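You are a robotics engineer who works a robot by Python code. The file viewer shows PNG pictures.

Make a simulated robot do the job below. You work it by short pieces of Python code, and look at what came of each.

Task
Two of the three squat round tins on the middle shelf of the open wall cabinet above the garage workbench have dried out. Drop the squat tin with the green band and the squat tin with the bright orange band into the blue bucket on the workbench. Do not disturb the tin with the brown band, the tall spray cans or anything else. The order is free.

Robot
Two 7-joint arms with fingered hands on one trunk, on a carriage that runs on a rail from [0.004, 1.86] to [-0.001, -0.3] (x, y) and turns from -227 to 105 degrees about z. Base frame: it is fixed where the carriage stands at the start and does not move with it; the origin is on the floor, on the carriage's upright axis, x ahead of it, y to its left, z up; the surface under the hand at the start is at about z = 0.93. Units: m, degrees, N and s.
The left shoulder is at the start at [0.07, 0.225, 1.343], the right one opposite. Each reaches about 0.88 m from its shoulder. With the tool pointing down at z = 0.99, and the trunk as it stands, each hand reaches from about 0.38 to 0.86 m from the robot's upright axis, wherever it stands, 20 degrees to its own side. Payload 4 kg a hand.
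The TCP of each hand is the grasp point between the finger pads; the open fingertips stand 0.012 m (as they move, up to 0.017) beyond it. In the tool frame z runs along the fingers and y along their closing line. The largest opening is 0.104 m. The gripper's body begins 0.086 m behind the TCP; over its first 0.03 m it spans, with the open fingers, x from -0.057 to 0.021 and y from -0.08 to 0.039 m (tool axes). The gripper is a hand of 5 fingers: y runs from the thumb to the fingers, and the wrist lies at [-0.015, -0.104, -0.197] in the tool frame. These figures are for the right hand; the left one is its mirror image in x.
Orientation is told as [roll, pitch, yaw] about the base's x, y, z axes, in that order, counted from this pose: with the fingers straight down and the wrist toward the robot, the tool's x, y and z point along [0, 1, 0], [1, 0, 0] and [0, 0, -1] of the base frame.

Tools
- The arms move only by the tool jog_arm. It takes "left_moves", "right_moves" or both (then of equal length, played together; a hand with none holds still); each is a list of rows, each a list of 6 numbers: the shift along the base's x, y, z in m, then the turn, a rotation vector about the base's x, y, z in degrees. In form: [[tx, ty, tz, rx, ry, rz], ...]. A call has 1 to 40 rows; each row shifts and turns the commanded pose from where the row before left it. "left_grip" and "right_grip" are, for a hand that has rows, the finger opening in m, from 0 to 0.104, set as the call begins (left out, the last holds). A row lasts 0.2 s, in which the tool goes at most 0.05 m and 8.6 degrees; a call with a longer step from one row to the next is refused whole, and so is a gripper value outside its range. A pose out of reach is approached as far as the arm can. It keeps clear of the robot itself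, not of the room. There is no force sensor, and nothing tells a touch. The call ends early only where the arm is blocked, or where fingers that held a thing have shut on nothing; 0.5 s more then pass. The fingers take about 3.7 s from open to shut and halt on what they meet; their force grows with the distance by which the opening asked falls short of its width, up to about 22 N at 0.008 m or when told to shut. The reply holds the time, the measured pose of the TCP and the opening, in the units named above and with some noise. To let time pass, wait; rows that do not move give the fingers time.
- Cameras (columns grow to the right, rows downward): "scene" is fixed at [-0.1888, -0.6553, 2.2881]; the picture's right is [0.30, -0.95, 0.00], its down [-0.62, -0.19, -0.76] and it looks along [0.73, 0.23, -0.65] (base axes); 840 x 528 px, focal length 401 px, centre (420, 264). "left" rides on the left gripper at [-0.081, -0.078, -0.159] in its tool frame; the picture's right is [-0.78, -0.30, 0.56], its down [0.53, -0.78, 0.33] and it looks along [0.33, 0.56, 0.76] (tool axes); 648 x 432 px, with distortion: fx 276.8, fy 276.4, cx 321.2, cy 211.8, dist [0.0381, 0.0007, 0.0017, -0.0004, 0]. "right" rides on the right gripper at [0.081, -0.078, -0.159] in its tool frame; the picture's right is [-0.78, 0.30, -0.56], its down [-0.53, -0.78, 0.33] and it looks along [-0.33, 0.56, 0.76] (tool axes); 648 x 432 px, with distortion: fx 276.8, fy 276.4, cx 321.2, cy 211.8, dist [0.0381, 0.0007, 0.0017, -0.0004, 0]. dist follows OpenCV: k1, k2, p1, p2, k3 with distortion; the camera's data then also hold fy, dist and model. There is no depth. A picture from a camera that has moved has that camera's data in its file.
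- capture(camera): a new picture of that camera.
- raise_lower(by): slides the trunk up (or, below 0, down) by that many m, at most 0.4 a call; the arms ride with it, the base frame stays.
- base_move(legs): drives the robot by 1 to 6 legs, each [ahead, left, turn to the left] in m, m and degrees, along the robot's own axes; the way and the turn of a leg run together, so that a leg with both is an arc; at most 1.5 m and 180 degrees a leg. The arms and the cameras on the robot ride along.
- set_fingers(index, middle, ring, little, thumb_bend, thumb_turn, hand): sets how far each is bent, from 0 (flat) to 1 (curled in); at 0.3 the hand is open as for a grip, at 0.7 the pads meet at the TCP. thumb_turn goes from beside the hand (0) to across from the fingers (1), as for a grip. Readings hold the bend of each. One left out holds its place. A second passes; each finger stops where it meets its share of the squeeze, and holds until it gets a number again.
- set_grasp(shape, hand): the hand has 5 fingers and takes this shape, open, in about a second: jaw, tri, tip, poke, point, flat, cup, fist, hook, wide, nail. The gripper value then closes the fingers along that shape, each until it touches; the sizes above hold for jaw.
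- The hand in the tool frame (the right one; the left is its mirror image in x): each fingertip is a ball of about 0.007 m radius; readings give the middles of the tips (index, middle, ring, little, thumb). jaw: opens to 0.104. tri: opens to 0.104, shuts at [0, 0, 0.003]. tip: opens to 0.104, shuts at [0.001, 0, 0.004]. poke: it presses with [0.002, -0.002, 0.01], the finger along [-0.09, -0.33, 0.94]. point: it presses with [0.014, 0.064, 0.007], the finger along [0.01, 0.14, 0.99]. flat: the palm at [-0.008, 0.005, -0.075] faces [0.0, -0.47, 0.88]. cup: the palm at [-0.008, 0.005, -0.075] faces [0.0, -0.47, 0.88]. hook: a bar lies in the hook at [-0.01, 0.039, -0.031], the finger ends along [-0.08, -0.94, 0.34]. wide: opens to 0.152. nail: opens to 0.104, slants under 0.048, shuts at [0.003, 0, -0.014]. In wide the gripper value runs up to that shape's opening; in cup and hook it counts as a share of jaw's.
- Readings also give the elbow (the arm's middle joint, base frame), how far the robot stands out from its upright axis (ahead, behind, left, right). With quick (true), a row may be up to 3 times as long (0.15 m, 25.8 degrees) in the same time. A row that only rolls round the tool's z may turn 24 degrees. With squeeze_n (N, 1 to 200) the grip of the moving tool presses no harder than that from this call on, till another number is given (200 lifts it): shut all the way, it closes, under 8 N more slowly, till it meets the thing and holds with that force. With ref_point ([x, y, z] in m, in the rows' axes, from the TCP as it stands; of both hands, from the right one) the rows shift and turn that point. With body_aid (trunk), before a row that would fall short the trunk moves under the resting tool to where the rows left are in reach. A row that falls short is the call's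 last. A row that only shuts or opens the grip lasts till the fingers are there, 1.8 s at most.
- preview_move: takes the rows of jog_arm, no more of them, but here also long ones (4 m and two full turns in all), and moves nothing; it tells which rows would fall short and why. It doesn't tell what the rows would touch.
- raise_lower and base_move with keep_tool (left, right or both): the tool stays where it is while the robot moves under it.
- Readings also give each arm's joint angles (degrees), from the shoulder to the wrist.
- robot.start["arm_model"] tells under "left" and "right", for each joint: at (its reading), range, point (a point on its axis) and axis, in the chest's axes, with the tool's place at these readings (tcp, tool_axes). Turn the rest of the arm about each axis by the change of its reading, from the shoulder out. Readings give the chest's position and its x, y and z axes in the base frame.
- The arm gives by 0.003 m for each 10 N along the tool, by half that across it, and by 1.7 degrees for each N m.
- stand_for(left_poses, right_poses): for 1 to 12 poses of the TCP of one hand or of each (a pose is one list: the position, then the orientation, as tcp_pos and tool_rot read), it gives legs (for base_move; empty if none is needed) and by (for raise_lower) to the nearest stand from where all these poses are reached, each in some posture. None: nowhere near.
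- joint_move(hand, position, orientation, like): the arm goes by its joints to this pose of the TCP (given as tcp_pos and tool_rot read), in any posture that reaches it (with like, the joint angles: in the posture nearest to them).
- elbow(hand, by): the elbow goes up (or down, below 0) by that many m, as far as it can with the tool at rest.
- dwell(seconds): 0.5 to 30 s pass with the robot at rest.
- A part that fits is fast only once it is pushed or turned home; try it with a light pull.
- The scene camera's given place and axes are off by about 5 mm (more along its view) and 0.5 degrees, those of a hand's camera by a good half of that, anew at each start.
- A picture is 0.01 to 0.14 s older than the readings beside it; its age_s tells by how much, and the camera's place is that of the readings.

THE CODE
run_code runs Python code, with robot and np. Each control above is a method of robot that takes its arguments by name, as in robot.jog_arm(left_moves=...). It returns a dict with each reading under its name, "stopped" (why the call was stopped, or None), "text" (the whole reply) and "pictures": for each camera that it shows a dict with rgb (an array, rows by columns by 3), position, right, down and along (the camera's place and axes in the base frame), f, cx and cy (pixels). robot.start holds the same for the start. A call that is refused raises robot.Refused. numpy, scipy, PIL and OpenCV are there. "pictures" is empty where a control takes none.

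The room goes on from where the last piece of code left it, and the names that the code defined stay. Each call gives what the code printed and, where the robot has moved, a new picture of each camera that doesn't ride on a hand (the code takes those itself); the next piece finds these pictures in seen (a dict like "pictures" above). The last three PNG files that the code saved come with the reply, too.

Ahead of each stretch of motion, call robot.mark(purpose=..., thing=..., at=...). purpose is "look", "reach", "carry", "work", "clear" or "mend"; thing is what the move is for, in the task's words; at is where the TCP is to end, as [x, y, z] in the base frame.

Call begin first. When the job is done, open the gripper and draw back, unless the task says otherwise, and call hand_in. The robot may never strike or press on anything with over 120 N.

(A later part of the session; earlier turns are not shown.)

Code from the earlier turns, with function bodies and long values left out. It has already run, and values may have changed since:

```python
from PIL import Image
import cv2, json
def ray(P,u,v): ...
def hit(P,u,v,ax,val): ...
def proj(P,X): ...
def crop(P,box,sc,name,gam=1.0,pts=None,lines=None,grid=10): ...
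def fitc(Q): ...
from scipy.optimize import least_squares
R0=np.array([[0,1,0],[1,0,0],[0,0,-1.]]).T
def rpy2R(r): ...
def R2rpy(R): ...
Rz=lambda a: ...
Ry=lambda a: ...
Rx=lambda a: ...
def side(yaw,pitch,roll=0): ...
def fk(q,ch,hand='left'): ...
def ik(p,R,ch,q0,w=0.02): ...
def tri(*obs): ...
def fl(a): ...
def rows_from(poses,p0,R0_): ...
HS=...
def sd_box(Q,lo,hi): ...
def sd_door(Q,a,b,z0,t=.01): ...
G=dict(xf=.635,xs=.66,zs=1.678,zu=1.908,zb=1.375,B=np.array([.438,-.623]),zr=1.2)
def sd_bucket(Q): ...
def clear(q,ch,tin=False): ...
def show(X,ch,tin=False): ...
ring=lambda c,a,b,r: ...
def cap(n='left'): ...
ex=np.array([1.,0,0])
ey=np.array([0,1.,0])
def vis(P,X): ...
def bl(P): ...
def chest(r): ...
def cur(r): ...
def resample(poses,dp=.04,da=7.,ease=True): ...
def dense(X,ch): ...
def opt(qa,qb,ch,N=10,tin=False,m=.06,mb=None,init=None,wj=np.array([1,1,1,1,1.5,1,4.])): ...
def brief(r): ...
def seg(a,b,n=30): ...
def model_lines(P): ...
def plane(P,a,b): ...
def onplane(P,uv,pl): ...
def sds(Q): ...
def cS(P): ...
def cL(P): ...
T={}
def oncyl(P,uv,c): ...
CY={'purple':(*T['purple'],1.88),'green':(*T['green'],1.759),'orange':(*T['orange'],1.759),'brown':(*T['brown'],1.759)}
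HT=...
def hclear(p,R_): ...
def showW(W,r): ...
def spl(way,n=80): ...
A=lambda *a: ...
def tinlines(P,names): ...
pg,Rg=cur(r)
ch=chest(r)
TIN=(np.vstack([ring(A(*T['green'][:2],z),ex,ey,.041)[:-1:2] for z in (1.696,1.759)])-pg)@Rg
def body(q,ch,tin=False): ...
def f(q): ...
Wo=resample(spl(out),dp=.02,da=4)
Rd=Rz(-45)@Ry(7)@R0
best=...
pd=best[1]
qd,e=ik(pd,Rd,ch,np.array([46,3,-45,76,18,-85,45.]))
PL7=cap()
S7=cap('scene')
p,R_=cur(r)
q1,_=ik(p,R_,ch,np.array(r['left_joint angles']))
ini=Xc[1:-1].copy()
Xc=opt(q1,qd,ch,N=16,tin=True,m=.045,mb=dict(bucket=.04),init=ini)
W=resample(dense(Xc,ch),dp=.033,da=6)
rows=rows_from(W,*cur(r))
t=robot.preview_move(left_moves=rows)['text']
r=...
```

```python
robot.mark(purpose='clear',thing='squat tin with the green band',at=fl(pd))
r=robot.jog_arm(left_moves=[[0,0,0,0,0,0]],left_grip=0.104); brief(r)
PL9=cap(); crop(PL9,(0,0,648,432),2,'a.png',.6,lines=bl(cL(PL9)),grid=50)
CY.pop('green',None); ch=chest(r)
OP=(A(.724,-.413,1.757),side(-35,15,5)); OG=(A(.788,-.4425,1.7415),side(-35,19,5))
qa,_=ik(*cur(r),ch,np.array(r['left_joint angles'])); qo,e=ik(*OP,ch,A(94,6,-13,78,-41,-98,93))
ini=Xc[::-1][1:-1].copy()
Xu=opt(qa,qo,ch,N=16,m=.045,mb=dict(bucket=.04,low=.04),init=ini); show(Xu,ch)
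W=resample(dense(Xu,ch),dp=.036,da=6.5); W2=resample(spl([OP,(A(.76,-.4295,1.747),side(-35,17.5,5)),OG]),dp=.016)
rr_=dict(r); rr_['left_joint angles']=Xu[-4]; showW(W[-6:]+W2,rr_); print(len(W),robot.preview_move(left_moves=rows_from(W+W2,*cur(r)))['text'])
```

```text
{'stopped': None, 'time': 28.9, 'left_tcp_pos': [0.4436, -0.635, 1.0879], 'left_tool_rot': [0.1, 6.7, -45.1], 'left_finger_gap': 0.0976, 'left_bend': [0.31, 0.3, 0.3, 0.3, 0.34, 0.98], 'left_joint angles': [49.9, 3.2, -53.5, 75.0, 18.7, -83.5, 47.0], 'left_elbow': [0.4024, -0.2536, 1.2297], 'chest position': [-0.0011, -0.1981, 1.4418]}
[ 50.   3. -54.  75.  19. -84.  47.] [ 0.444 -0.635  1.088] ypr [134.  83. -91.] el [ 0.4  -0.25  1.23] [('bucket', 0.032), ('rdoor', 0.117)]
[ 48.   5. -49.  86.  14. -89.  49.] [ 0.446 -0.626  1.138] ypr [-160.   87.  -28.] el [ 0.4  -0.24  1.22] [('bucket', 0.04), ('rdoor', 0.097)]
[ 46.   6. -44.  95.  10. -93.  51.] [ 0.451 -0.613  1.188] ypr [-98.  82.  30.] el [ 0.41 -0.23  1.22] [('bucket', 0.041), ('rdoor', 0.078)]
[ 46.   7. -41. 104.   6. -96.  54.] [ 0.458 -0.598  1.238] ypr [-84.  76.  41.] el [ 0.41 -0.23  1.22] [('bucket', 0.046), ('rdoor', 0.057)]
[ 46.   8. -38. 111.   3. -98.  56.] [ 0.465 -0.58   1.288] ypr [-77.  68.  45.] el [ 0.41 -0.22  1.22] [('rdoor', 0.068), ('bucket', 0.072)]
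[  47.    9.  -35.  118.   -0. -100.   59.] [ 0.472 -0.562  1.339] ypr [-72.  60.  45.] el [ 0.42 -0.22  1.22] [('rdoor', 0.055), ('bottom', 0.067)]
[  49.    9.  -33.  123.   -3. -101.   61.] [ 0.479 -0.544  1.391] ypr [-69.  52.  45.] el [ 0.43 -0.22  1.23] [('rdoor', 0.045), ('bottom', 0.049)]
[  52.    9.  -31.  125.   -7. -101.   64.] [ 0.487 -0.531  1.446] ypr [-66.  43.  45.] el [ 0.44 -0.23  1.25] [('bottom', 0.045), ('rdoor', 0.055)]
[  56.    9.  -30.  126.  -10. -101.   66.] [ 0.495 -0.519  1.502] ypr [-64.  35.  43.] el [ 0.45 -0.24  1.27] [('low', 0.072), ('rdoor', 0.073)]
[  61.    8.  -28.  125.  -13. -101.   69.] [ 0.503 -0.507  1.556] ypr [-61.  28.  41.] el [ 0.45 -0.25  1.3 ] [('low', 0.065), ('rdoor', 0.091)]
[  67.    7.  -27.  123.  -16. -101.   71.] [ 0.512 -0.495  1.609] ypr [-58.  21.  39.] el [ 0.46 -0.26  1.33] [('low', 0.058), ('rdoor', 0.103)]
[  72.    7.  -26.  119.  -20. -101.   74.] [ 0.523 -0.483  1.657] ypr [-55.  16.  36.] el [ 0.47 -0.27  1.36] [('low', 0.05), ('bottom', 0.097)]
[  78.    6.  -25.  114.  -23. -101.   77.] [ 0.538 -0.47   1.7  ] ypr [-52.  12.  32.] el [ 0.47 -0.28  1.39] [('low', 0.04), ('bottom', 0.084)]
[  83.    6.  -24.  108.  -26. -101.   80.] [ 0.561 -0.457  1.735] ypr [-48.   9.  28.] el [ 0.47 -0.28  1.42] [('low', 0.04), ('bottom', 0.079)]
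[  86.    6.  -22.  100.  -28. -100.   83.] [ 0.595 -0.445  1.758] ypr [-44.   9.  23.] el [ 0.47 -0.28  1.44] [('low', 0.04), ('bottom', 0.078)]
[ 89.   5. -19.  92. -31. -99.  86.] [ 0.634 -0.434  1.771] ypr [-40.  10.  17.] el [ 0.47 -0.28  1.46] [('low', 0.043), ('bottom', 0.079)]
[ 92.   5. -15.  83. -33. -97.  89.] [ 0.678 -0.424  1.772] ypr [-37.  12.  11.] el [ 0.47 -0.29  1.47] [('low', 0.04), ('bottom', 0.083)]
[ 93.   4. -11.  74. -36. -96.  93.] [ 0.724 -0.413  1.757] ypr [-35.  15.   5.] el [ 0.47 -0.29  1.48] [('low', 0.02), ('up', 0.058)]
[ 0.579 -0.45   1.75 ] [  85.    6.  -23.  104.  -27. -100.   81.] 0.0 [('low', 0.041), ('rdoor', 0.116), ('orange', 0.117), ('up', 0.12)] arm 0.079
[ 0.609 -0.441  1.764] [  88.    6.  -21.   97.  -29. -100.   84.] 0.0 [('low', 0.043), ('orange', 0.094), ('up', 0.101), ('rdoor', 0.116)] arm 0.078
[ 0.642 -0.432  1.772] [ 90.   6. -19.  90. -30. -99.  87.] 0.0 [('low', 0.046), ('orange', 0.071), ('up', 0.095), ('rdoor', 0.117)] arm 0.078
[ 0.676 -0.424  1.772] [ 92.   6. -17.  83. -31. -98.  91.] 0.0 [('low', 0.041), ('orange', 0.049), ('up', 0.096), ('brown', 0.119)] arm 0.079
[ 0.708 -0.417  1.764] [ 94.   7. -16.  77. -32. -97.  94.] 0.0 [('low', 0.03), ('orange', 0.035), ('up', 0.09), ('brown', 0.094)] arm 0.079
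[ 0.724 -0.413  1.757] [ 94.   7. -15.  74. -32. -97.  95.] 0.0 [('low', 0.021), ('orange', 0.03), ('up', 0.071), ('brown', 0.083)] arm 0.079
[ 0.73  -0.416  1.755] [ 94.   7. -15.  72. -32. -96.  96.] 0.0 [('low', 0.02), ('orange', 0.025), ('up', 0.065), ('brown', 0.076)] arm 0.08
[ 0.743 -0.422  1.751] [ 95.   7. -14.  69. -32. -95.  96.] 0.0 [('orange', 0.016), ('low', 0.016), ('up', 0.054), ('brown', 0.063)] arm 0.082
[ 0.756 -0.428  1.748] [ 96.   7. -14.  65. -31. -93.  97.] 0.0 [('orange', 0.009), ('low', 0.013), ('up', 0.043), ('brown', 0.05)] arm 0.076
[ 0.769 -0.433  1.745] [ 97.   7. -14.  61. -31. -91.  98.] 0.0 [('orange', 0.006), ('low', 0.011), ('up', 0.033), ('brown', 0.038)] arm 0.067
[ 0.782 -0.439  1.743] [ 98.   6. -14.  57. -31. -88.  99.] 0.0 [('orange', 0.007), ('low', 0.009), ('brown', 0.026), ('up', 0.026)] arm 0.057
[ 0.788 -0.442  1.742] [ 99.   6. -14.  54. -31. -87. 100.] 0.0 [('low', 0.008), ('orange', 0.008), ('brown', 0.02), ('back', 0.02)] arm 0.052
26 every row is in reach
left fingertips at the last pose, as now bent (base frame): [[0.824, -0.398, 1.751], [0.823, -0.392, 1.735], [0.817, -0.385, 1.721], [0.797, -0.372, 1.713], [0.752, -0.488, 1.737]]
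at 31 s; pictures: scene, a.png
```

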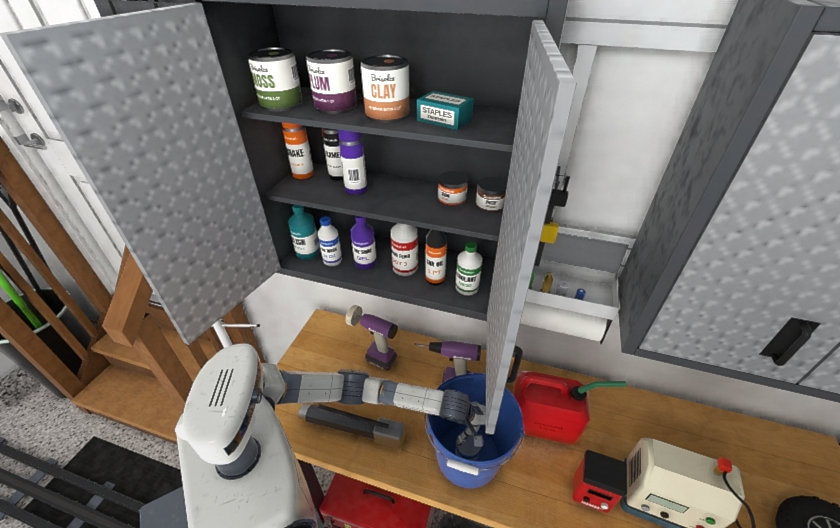

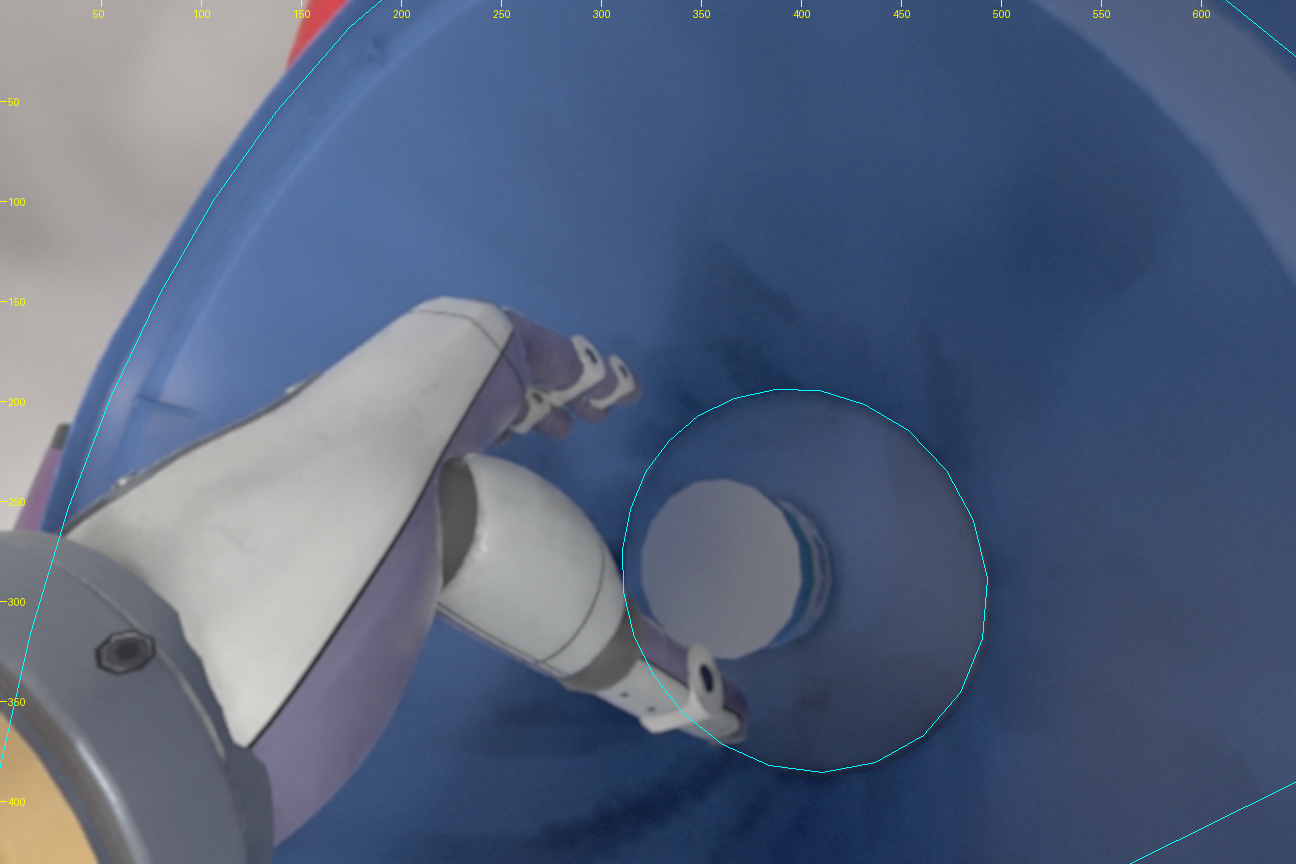

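```python
robot.mark(purpose='reach',thing='squat tin with the bright orange band',at=fl(OG[0]))
r=robot.jog_arm(left_moves=rows_from(W,*cur(r)),left_grip=0.104); brief(r)
PL10=cap(); S10=cap('scene'); p,R_=cur(r); tips=np.array(r['left_fingertips'])@R_.T+p
crop(PL10,(0,0,648,432),2,'a.png',.6,lines=tinlines(cL(PL10),['orange','brown']),pts=proj(cL(PL10),tips),grid=50)
crop(S10,(340,120,540,270),6,'b.png',.7,lines=tinlines(cS(S10),['orange','brown']),pts=proj(cS(S10),tips))
```

```text
{'stopped': None, 'time': 37.0, 'left_tcp_pos': [0.7225, -0.4096, 1.7582], 'left_tool_rot': [-75.0, -4.8, 53.5], 'left_finger_gap': 0.0976, 'left_bend': [0.31, 0.3, 0.3, 0.3, 0.34, 0.98], 'left_joint angles': [95.2, 11.8, -21.4, 75.2, -24.8, -100.1, 99.5], 'left_elbow': [0.4896, -0.25, 1.4928], 'chest position': [0.0003, -0.1974, 1.4437]}
at 37 s; pictures: scene, a.png, b.png
```

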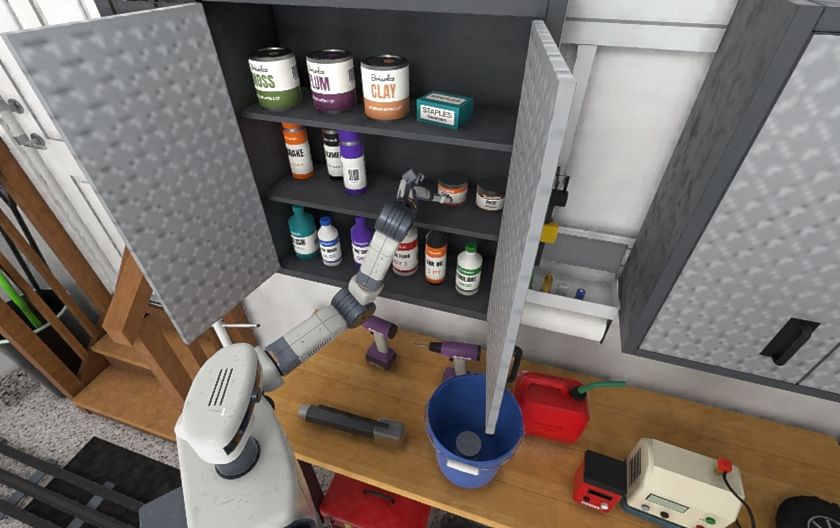

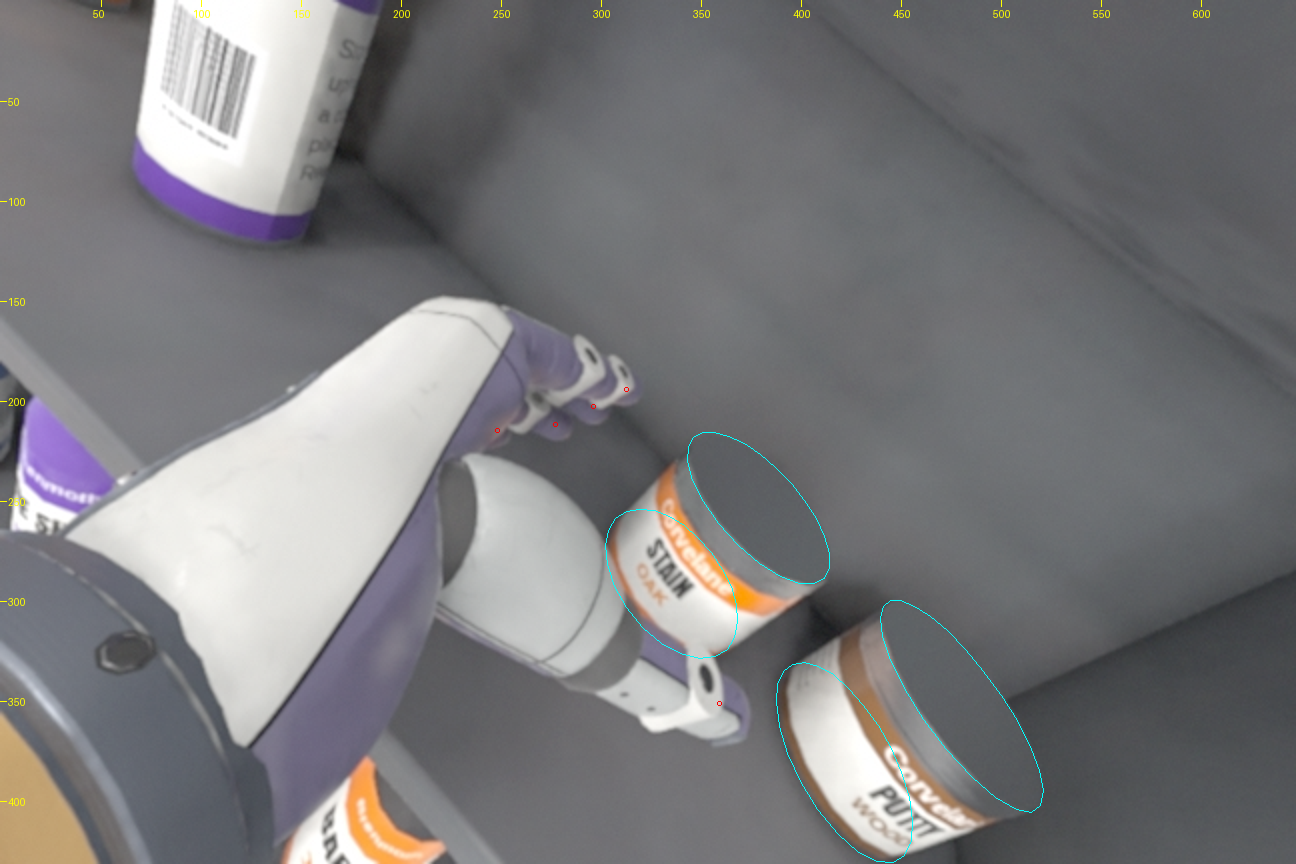

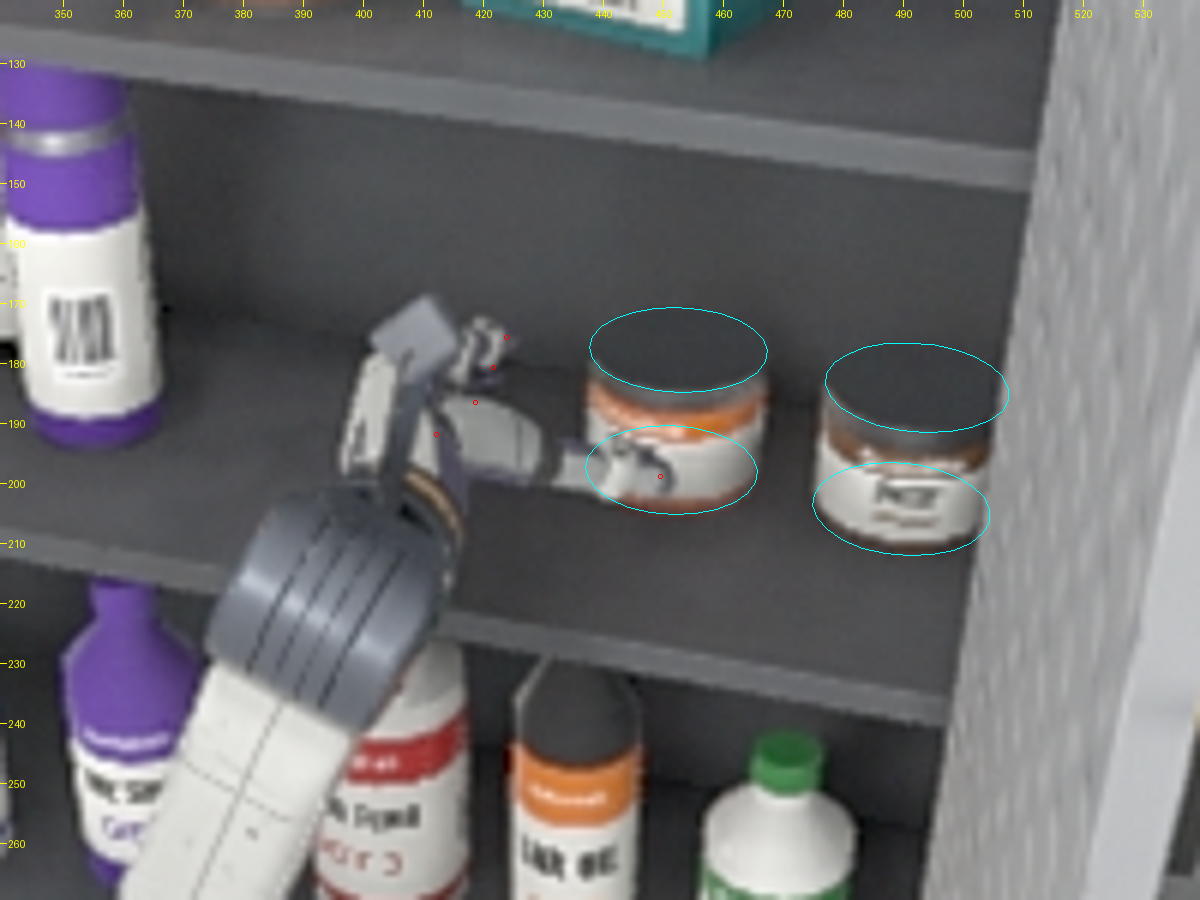

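```python
print(r['left_fingertips']); HT[:5,:3]=r['left_fingertips']
OG=(A(.788,-.4415,1.742),side(-35,19,5))
way=[cur(r),(A(.761,-.4265,1.747),side(-35,17.5,5)),OG]
W=resample(spl(way),dp=.016); rows=rows_from(W,*cur(r)); showW(W,r)
if min(min(hclear(*w).values()) for w in W)>.003:
    robot.mark(purpose='reach',thing='squat tin with the bright orange band',at=fl(OG[0]))
    r=robot.jog_arm(left_moves=rows); brief(r)
    if r['stopped'] is None and np.linalg.norm(cur(r)[0]-OG[0])<.005:
        r=robot.jog_arm(left_moves=[[0,0,0,0,0,0]],left_grip=0.0); brief(r); print(r['left_fingertips'])
    PL11=cap(); S11=cap('scene')
    crop(PL11,(0,0,648,432),2,'a.png',.6,lines=tinlines(cL(PL11),['brown','orange']),grid=50)
    crop(S11,(340,120,540,270),6,'b.png',.7,lines=tinlines(cS(S11),['brown']))
```

```text
[[-0.0063, 0.0563, 0.0037], [0.0102, 0.059, 0.0037], [0.0288, 0.0607, 0.0003], [0.0425, 0.0584, -0.0202], [0.0, -0.0601, 0.002]]
[ 0.729 -0.412  1.756] [ 95.  12. -21.  74. -25. -99. 100.] 0.0 [('low', 0.021), ('orange', 0.026), ('up', 0.066), ('brown', 0.08)] arm 0.067
[ 0.742 -0.418  1.752] [ 96.  11. -21.  70. -24. -97. 100.] 0.0 [('orange', 0.017), ('low', 0.018), ('up', 0.054), ('brown', 0.067)] arm 0.069
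[ 0.756 -0.424  1.748] [ 97.  11. -21.  67. -24. -95. 101.] 0.0 [('orange', 0.01), ('low', 0.015), ('up', 0.043), ('brown', 0.053)] arm 0.072
[ 0.769 -0.43   1.745] [ 98.  11. -21.  62. -24. -93. 102.] 0.0 [('orange', 0.006), ('low', 0.012), ('up', 0.033), ('brown', 0.04)] arm 0.064
[ 0.782 -0.438  1.743] [ 99.  10. -22.  58. -24. -90. 103.] 0.0 [('orange', 0.006), ('low', 0.01), ('up', 0.026), ('brown', 0.027)] arm 0.055
[ 0.788 -0.442  1.742] [100.  10. -22.  55. -24. -89. 103.] 0.0 [('orange', 0.006), ('low', 0.009), ('brown', 0.021), ('back', 0.021)] arm 0.051
{'stopped': None, 'time': 39.1, 'left_tcp_pos': [0.7865, -0.4413, 1.7413], 'left_tool_rot': [-71.0, -4.7, 53.1], 'left_finger_gap': 0.0976, 'left_bend': [0.31, 0.3, 0.3, 0.3, 0.34, 0.97], 'left_joint angles': [99.2, 9.5, -20.7, 55.5, -24.7, -88.9, 102.7], 'left_elbow': [0.4787, -0.2614, 1.5166], 'chest position': [0.0004, -0.1972, 1.4437]}
{'stopped': None, 'time': 40.8, 'left_tcp_pos': [0.7883, -0.4415, 1.741], 'left_tool_rot': [-71.0, -4.7, 53.1], 'left_finger_gap': 0.0722, 'left_bend': [0.35, 0.39, 0.4, 0.43, 0.48, 0.99], 'left_joint angles': [99.2, 9.5, -20.7, 55.4, -24.7, -88.9, 102.8], 'left_elbow': [0.4787, -0.2614, 1.5166], 'chest position': [0.0005, -0.1976, 1.4437]}
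[[-0.0064, 0.0516, 0.0054], [0.0106, 0.0481, 0.0041], [0.0279, 0.0477, -0.0004], [0.0417, 0.0436, -0.0129], [-0.0001, -0.0397, 0.0036]]
at 41 s; pictures: scene, a.png, b.png
```

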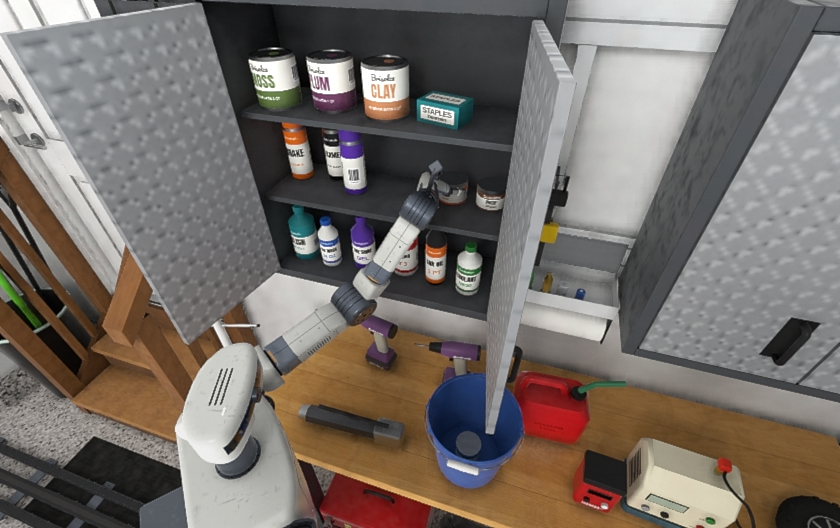

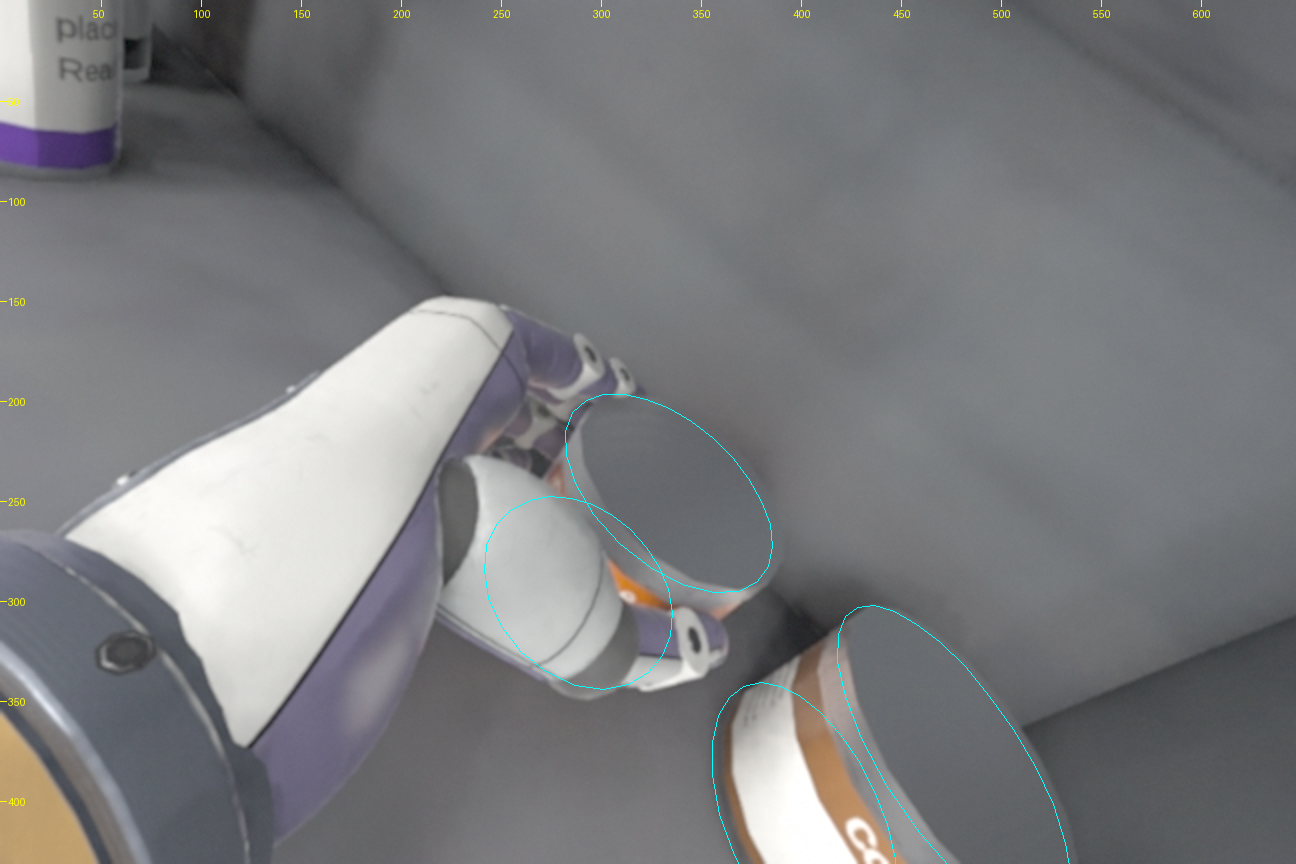

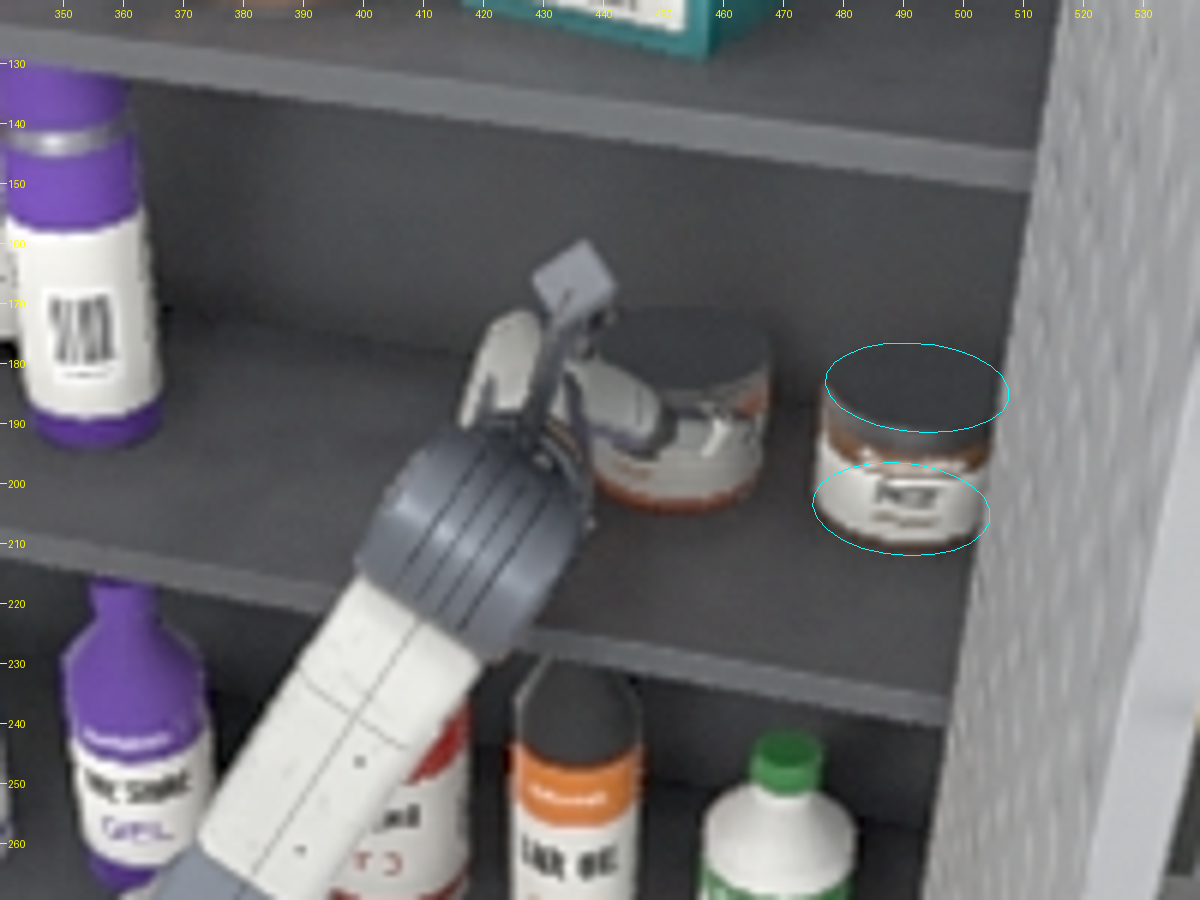

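```python
pg,Rg=cur(r); ch=chest(r)
TIN=(np.vstack([ring(A(T['orange'][0]+.003,T['orange'][1]-.003,z),ex,ey,.041)[:-1:2] for z in (1.696,1.759)])-pg)@Rg
out=[(pg,Rg),(A(.781,-.439,1.755),side(-37,17,5)),(A(.715,-.436,1.771),side(-39,13,6))]
Wo=resample(spl(out),dp=.02,da=4)
robot.mark(purpose='carry',thing='squat tin with the bright orange band',at=fl(pd))
r=robot.jog_arm(left_moves=rows_from(Wo,pg,Rg)); brief(r); print(r['left_fingertips'])
PL12=cap(); S12=cap('scene'); p,R_=cur(r)
crop(PL12,(0,0,648,432),2,'a.png',.6,pts=proj(cL(PL12),TIN@R_.T+p),lines=tinlines(cL(PL12),['brown']),grid=50)
crop(S12,(340,120,540,270),6,'b.png',.7,lines=tinlines(cS(S12),['brown']))
```

```text
{'stopped': None, 'time': 43.2, 'left_tcp_pos': [0.7153, -0.4375, 1.7711], 'left_tool_rot': [-76.8, -5.7, 49.6], 'left_finger_gap': 0.0674, 'left_bend': [0.37, 0.39, 0.41, 0.45, 0.53, 1.0], 'left_joint angles': [96.8, 9.7, -21.6, 72.6, -23.2, -96.5, 100.3], 'left_elbow': [0.4817, -0.2584, 1.495], 'chest position': [-0.0001, -0.1981, 1.4407]}
[[-0.005, 0.0502, 0.004], [0.0113, 0.0466, 0.0034], [0.0279, 0.0445, 0.0], [0.0427, 0.0405, -0.0118], [-0.0006, -0.0388, 0.0025]]
at 43 s; pictures: scene, a.png, b.png
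```

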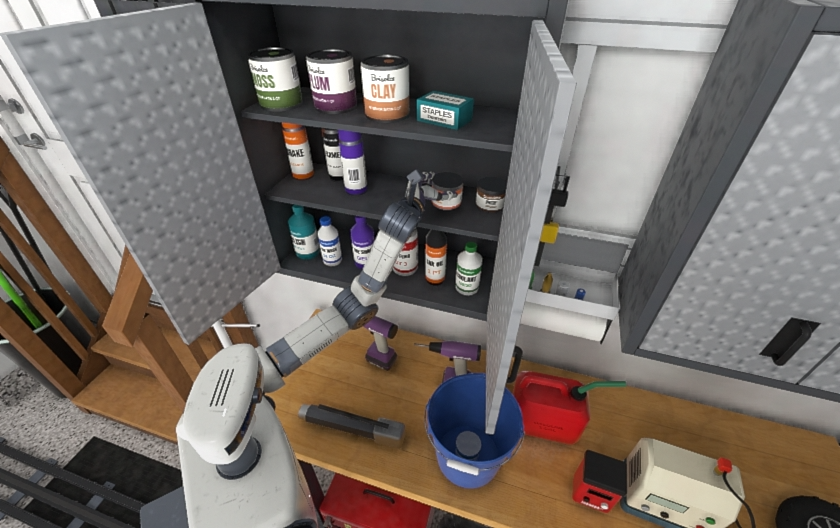

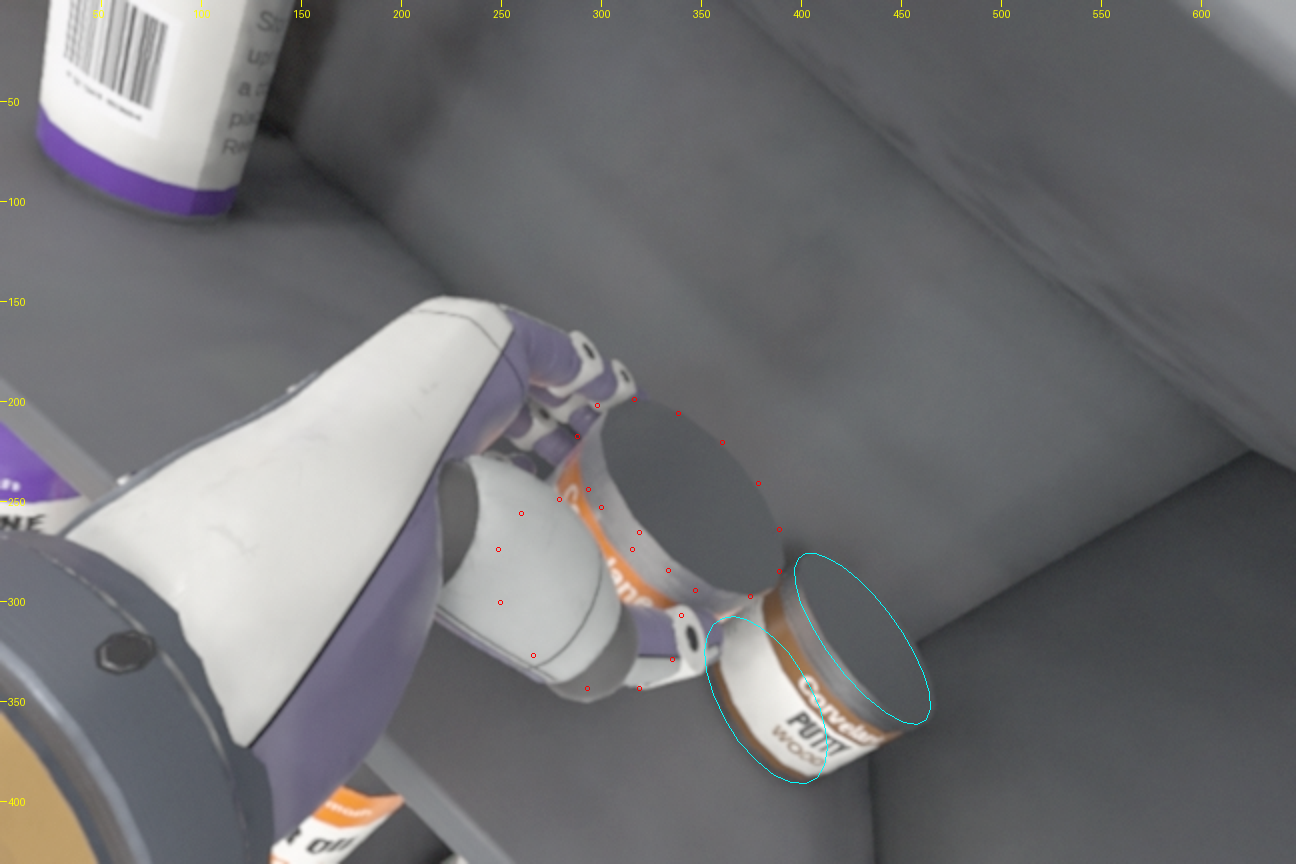

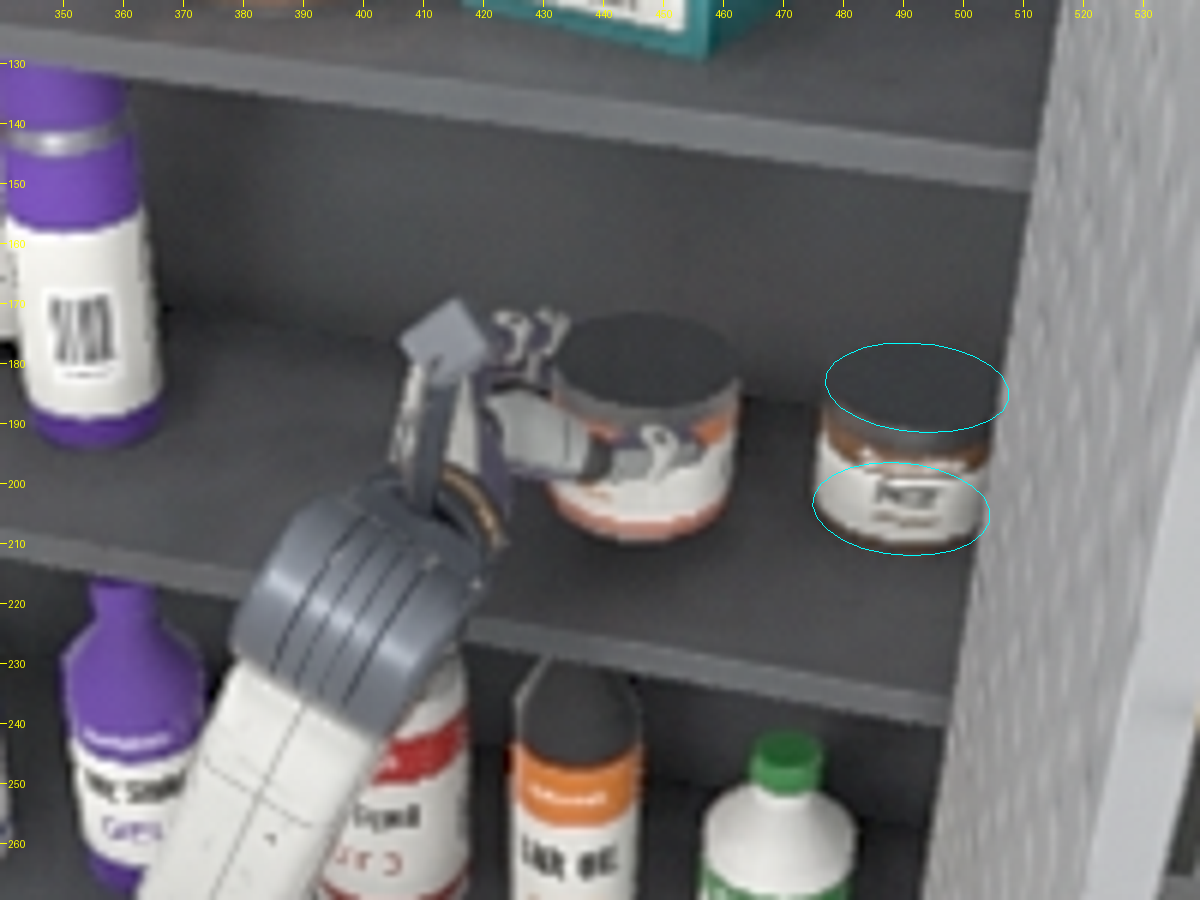

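```python
PL13=cap(); S13=cap('scene')
def enh(P,box,sc,lo=40,hi=130):
    a=np.clip((P['rgb'].astype(float)-lo)/(hi-lo),0,1); d=dict(P); d['rgb']=(a*255).astype(np.uint8); crop(d,box,sc,'t.png',grid=20); return Image.open('t.png').copy()
box=(260,170,410,360); ims=[enh(P_,box,4) for P_ in (PL7,PL12,PL13)]
o=Image.new('RGB',(1800,760)); [o.paste(im,(600*i,0)) for i,im in enumerate(ims)]
import os; os.remove('t.png'); o.save('a.png'); crop(S13,(410,160,480,220),14,'b.png',.6)
```

```text
at 43 s; pictures: a.png, b.png
```

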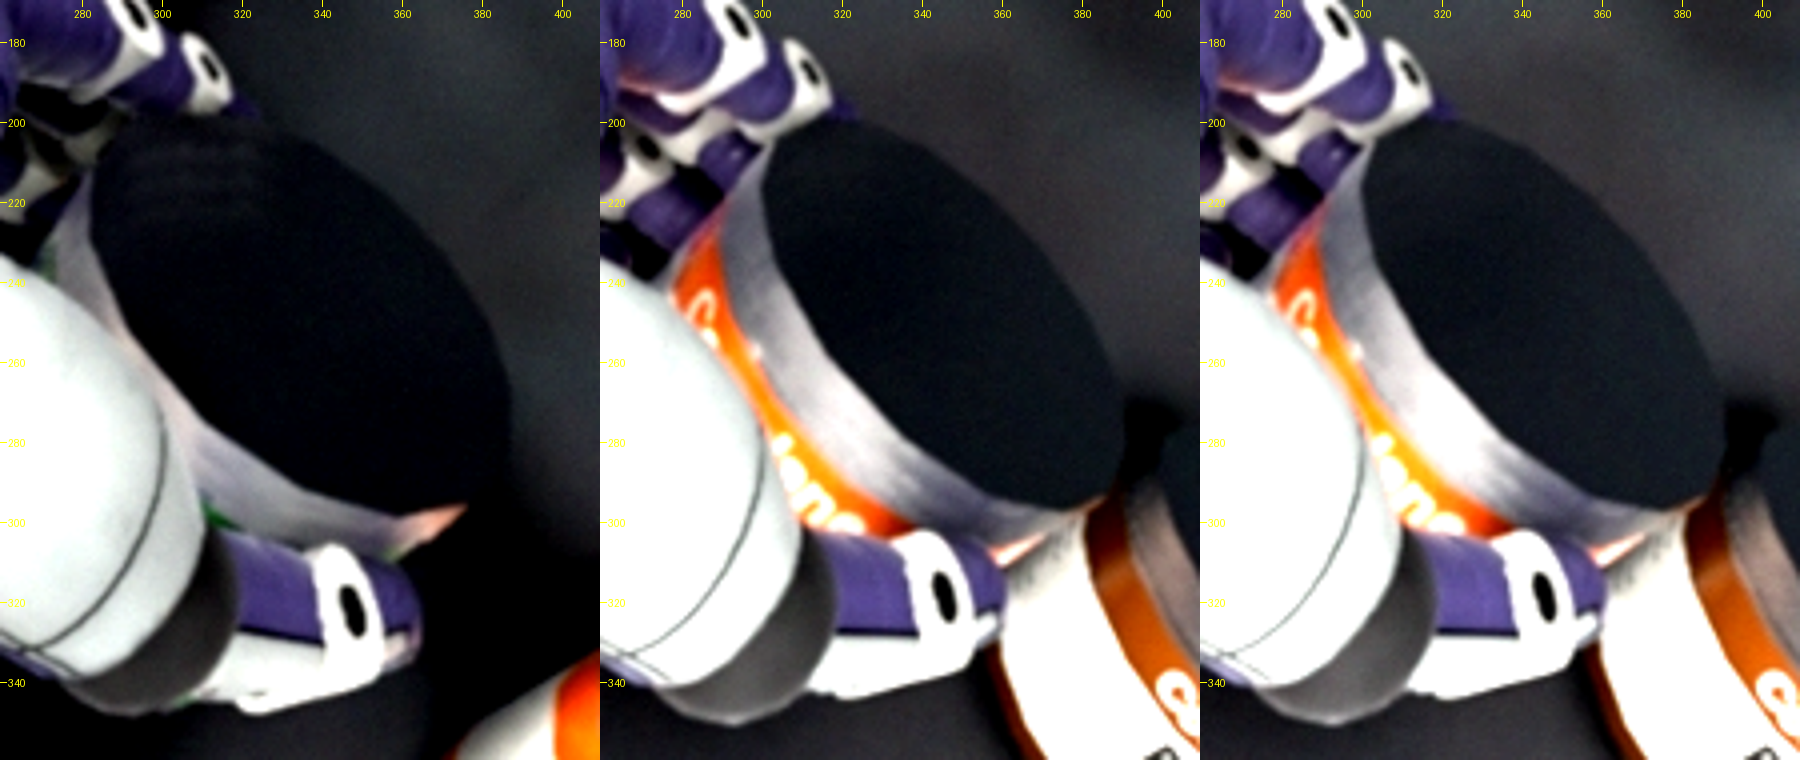

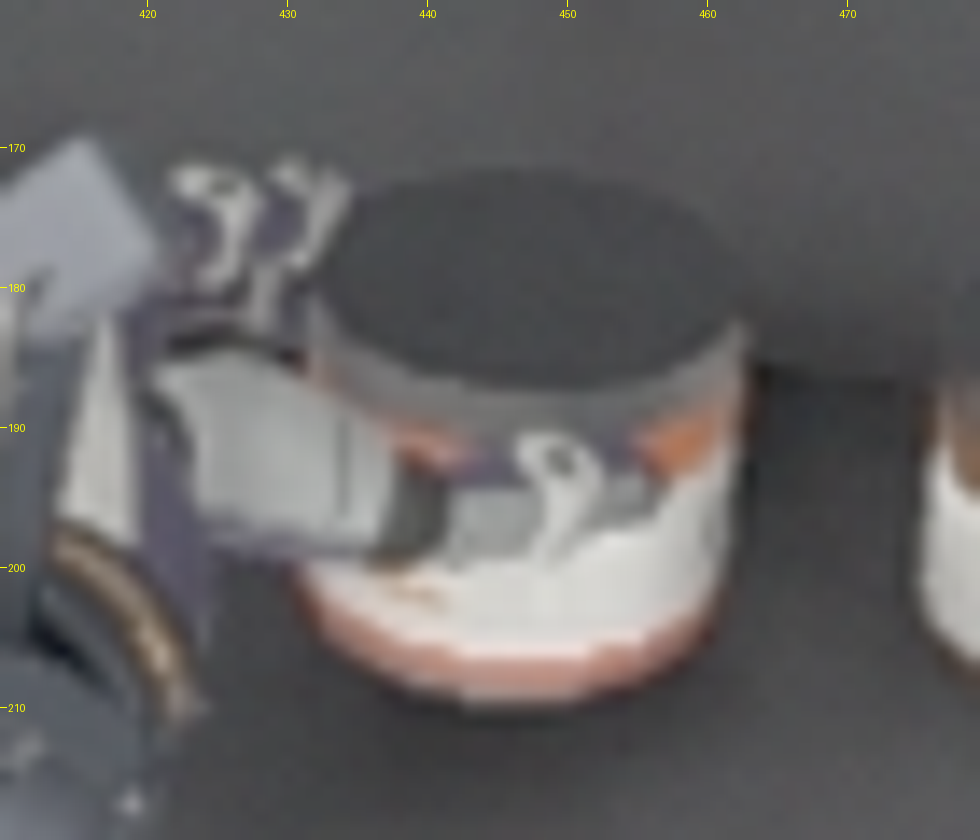

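```python
def fitlid(obs,c0,rad=.0395):
    def f(x):
        n=A(x[3],x[4],1); n/=np.linalg.norm(n); return [w*(np.linalg.norm(onplane(P_,uv,(n,n@x[:3]))-x[:3])-rad) for P_,l,w in obs for uv in l]
    z=least_squares(f,np.r_[c0,0,0]); n=A(z.x[3],z.x[4],1); return z.x[:3],n/np.linalg.norm(n),np.abs(z.fun).max()
lo=[(300.5,215),(303,235),(316,258),(336,280),(358,294),(376,297),(388,291),(390.5,272),(382,250),(368,229),(348,210),(330,201),(315,198.5),(304,204)]
so=[(431.6,180),(436,174),(447,171.6),(457,174.5),(462.5,180.5),(457,185.5),(447,187.2),(437,185)]
lg=[(282,215),(283,232),(292,253),(310,274),(334,291),(360,299),(377,296),(387,284),(385,258),(372,234),(350,213),(326,201),(303,198),(288,204)]
p,R_=cur(r)
for ob in ([(cL(PL13),lo,1)],[(cL(PL13),lo,1),(cS(S13),so,.5)]):
    c,n,e=fitlid(ob,p+[0,0,.02]); print('orange lid',c,n,e,'tool: lid',(c-p)@R_,'axis',n@R_,'centre',(c-.0315*n-p)@R_)
    tips=np.array(r['left_fingertips'])@R_.T+p
    for t in tips:
        v=t-c; h=v@n; v=v-h*n; vt=v@R_; print('   below lid %.3f radial %.4f angle past diameter %.0f'%(-h,np.linalg.norm(v),np.degrees(np.arctan2(vt[2],abs(vt[1])))))
p7=A(0.7208,-0.3168,1.7693); R7=rpy2R([-76.7,-4.4,65.9])
c7,n7,e=fitlid([(cL(PL7),lg,1)],p7+[0,0,.02]); print('green',e,(c7-p7)@R7,n7@R7,(c7-.0315*n7-p7)@R7)
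for t in np.array([[-0.0054, 0.0474, 0.0039], [0.0105, 0.0459, 0.0036], [0.0278, 0.0445, -0.0007], [0.0432, 0.0446, -0.013], [-0.0009, -0.0416, 0.0033]])@R7.T+p7:
    v=t-c7; h=v@n7; v=v-h*n7; vt=v@R7; print('   below lid %.3f radial %.4f angle %.0f'%(-h,np.linalg.norm(v),np.degrees(np.arctan2(vt[2],abs(vt[1])))))
```

```text
orange lid [ 0.7189 -0.4426  1.7914] [-0.04   -0.0395  0.9984] 0.0006264625546451574 tool: lid [-0.0212  0.0005  0.0012] axis [-0.9715  0.0434 -0.2329] centre [ 0.0094 -0.0009  0.0085]
   below lid 0.014 radial 0.0504 angle past diameter -1
   below lid 0.030 radial 0.0478 angle past diameter -6
   below lid 0.046 radial 0.0477 angle past diameter -14
   below lid 0.057 radial 0.0507 angle past diameter -32
   below lid 0.022 radial 0.0385 angle past diameter -6
orange lid [ 0.718  -0.4425  1.7917] [-0.0351 -0.0367  0.9987] 0.0019435862920758641 tool: lid [-0.0214  0.      0.0004] axis [-0.9717  0.0487 -0.2309] centre [ 0.0092 -0.0015  0.0077]
   below lid 0.014 radial 0.0509 angle past diameter 0
   below lid 0.030 radial 0.0483 angle past diameter -5
   below lid 0.046 radial 0.0482 angle past diameter -13
   below lid 0.057 radial 0.0509 angle past diameter -31
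   below lid 0.023 radial 0.0379 angle past diameter -5
green 0.0005815626789761955 [-0.0191 -0.0014 -0.0119] [-0.9363  0.0867 -0.3403] [ 0.0104 -0.0041 -0.0012]
   below lid 0.014 radial 0.0512 angle 12
   below lid 0.029 radial 0.0502 angle 7
   below lid 0.044 radial 0.0502 angle -4
   below lid 0.054 radial 0.0555 angle -21
   below lid 0.026 radial 0.0390 angle 10
at 43 s; pictures: none, as the robot has not moved
```

```python
r=robot.dwell(seconds=1.5); brief(r); print(r['left_fingertips'])
PL14=cap()
g=lambda P_:cv2.cvtColor(P_['rgb'],cv2.COLOR_RGB2GRAY)
pts=np.float32([[286,246],[305,283],[318,299],[302,208],[345,318],[312,187]]).reshape(-1,1,2)
for a_,b_ in ((PL12,PL13),(PL13,PL14)):
    n_,st,_=cv2.calcOpticalFlowPyrLK(g(a_),g(b_),pts,None,winSize=(13,13),maxLevel=1); print((n_-pts).reshape(-1,2).round(2).tolist())
ims=[enh(P_,box,4) for P_ in (PL11,PL13,PL14)]
o=Image.new('RGB',(1800,760)); [o.paste(im,(600*i,0)) for i,im in enumerate(ims)]; os.remove('t.png'); o.save('a.png')
```

```text
{'stopped': None, 'time': 44.7, 'left_tcp_pos': [0.715, -0.4379, 1.7715], 'left_tool_rot': [-76.8, -5.7, 49.6], 'left_finger_gap': 0.0682, 'left_bend': [0.36, 0.39, 0.41, 0.45, 0.51, 1.0], 'left_joint angles': [96.8, 9.6, -21.7, 72.5, -23.2, -96.4, 100.4], 'left_elbow': [0.4807, -0.26, 1.5002], 'chest position': [-0.0002, -0.1982, 1.4407]}
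[[-0.0054, 0.0491, 0.0058], [0.0109, 0.0474, 0.0046], [0.0279, 0.0445, 0.0], [0.0424, 0.0407, -0.012], [0.0017, -0.0403, 0.0033]]
[[0.20000000298023224, -0.44999998807907104], [-0.07000000029802322, -0.20999999344348907], [0.12999999523162842, 0.17000000178813934], [0.029999999329447746, 0.1899999976158142], [0.029999999329447746, 0.05999999865889549], [-0.07000000029802322, -0.23000000417232513]]
[[0.1599999964237213, -0.28999999165534973], [-0.41999998688697815, 0.25], [-0.6800000071525574, 0.18000000715255737], [0.6100000143051147, -0.05999999865889549], [-0.949999988079071, 0.44999998807907104], [0.7699999809265137, 0.41999998688697815]]
at 45 s; pictures: scene, a.png
```

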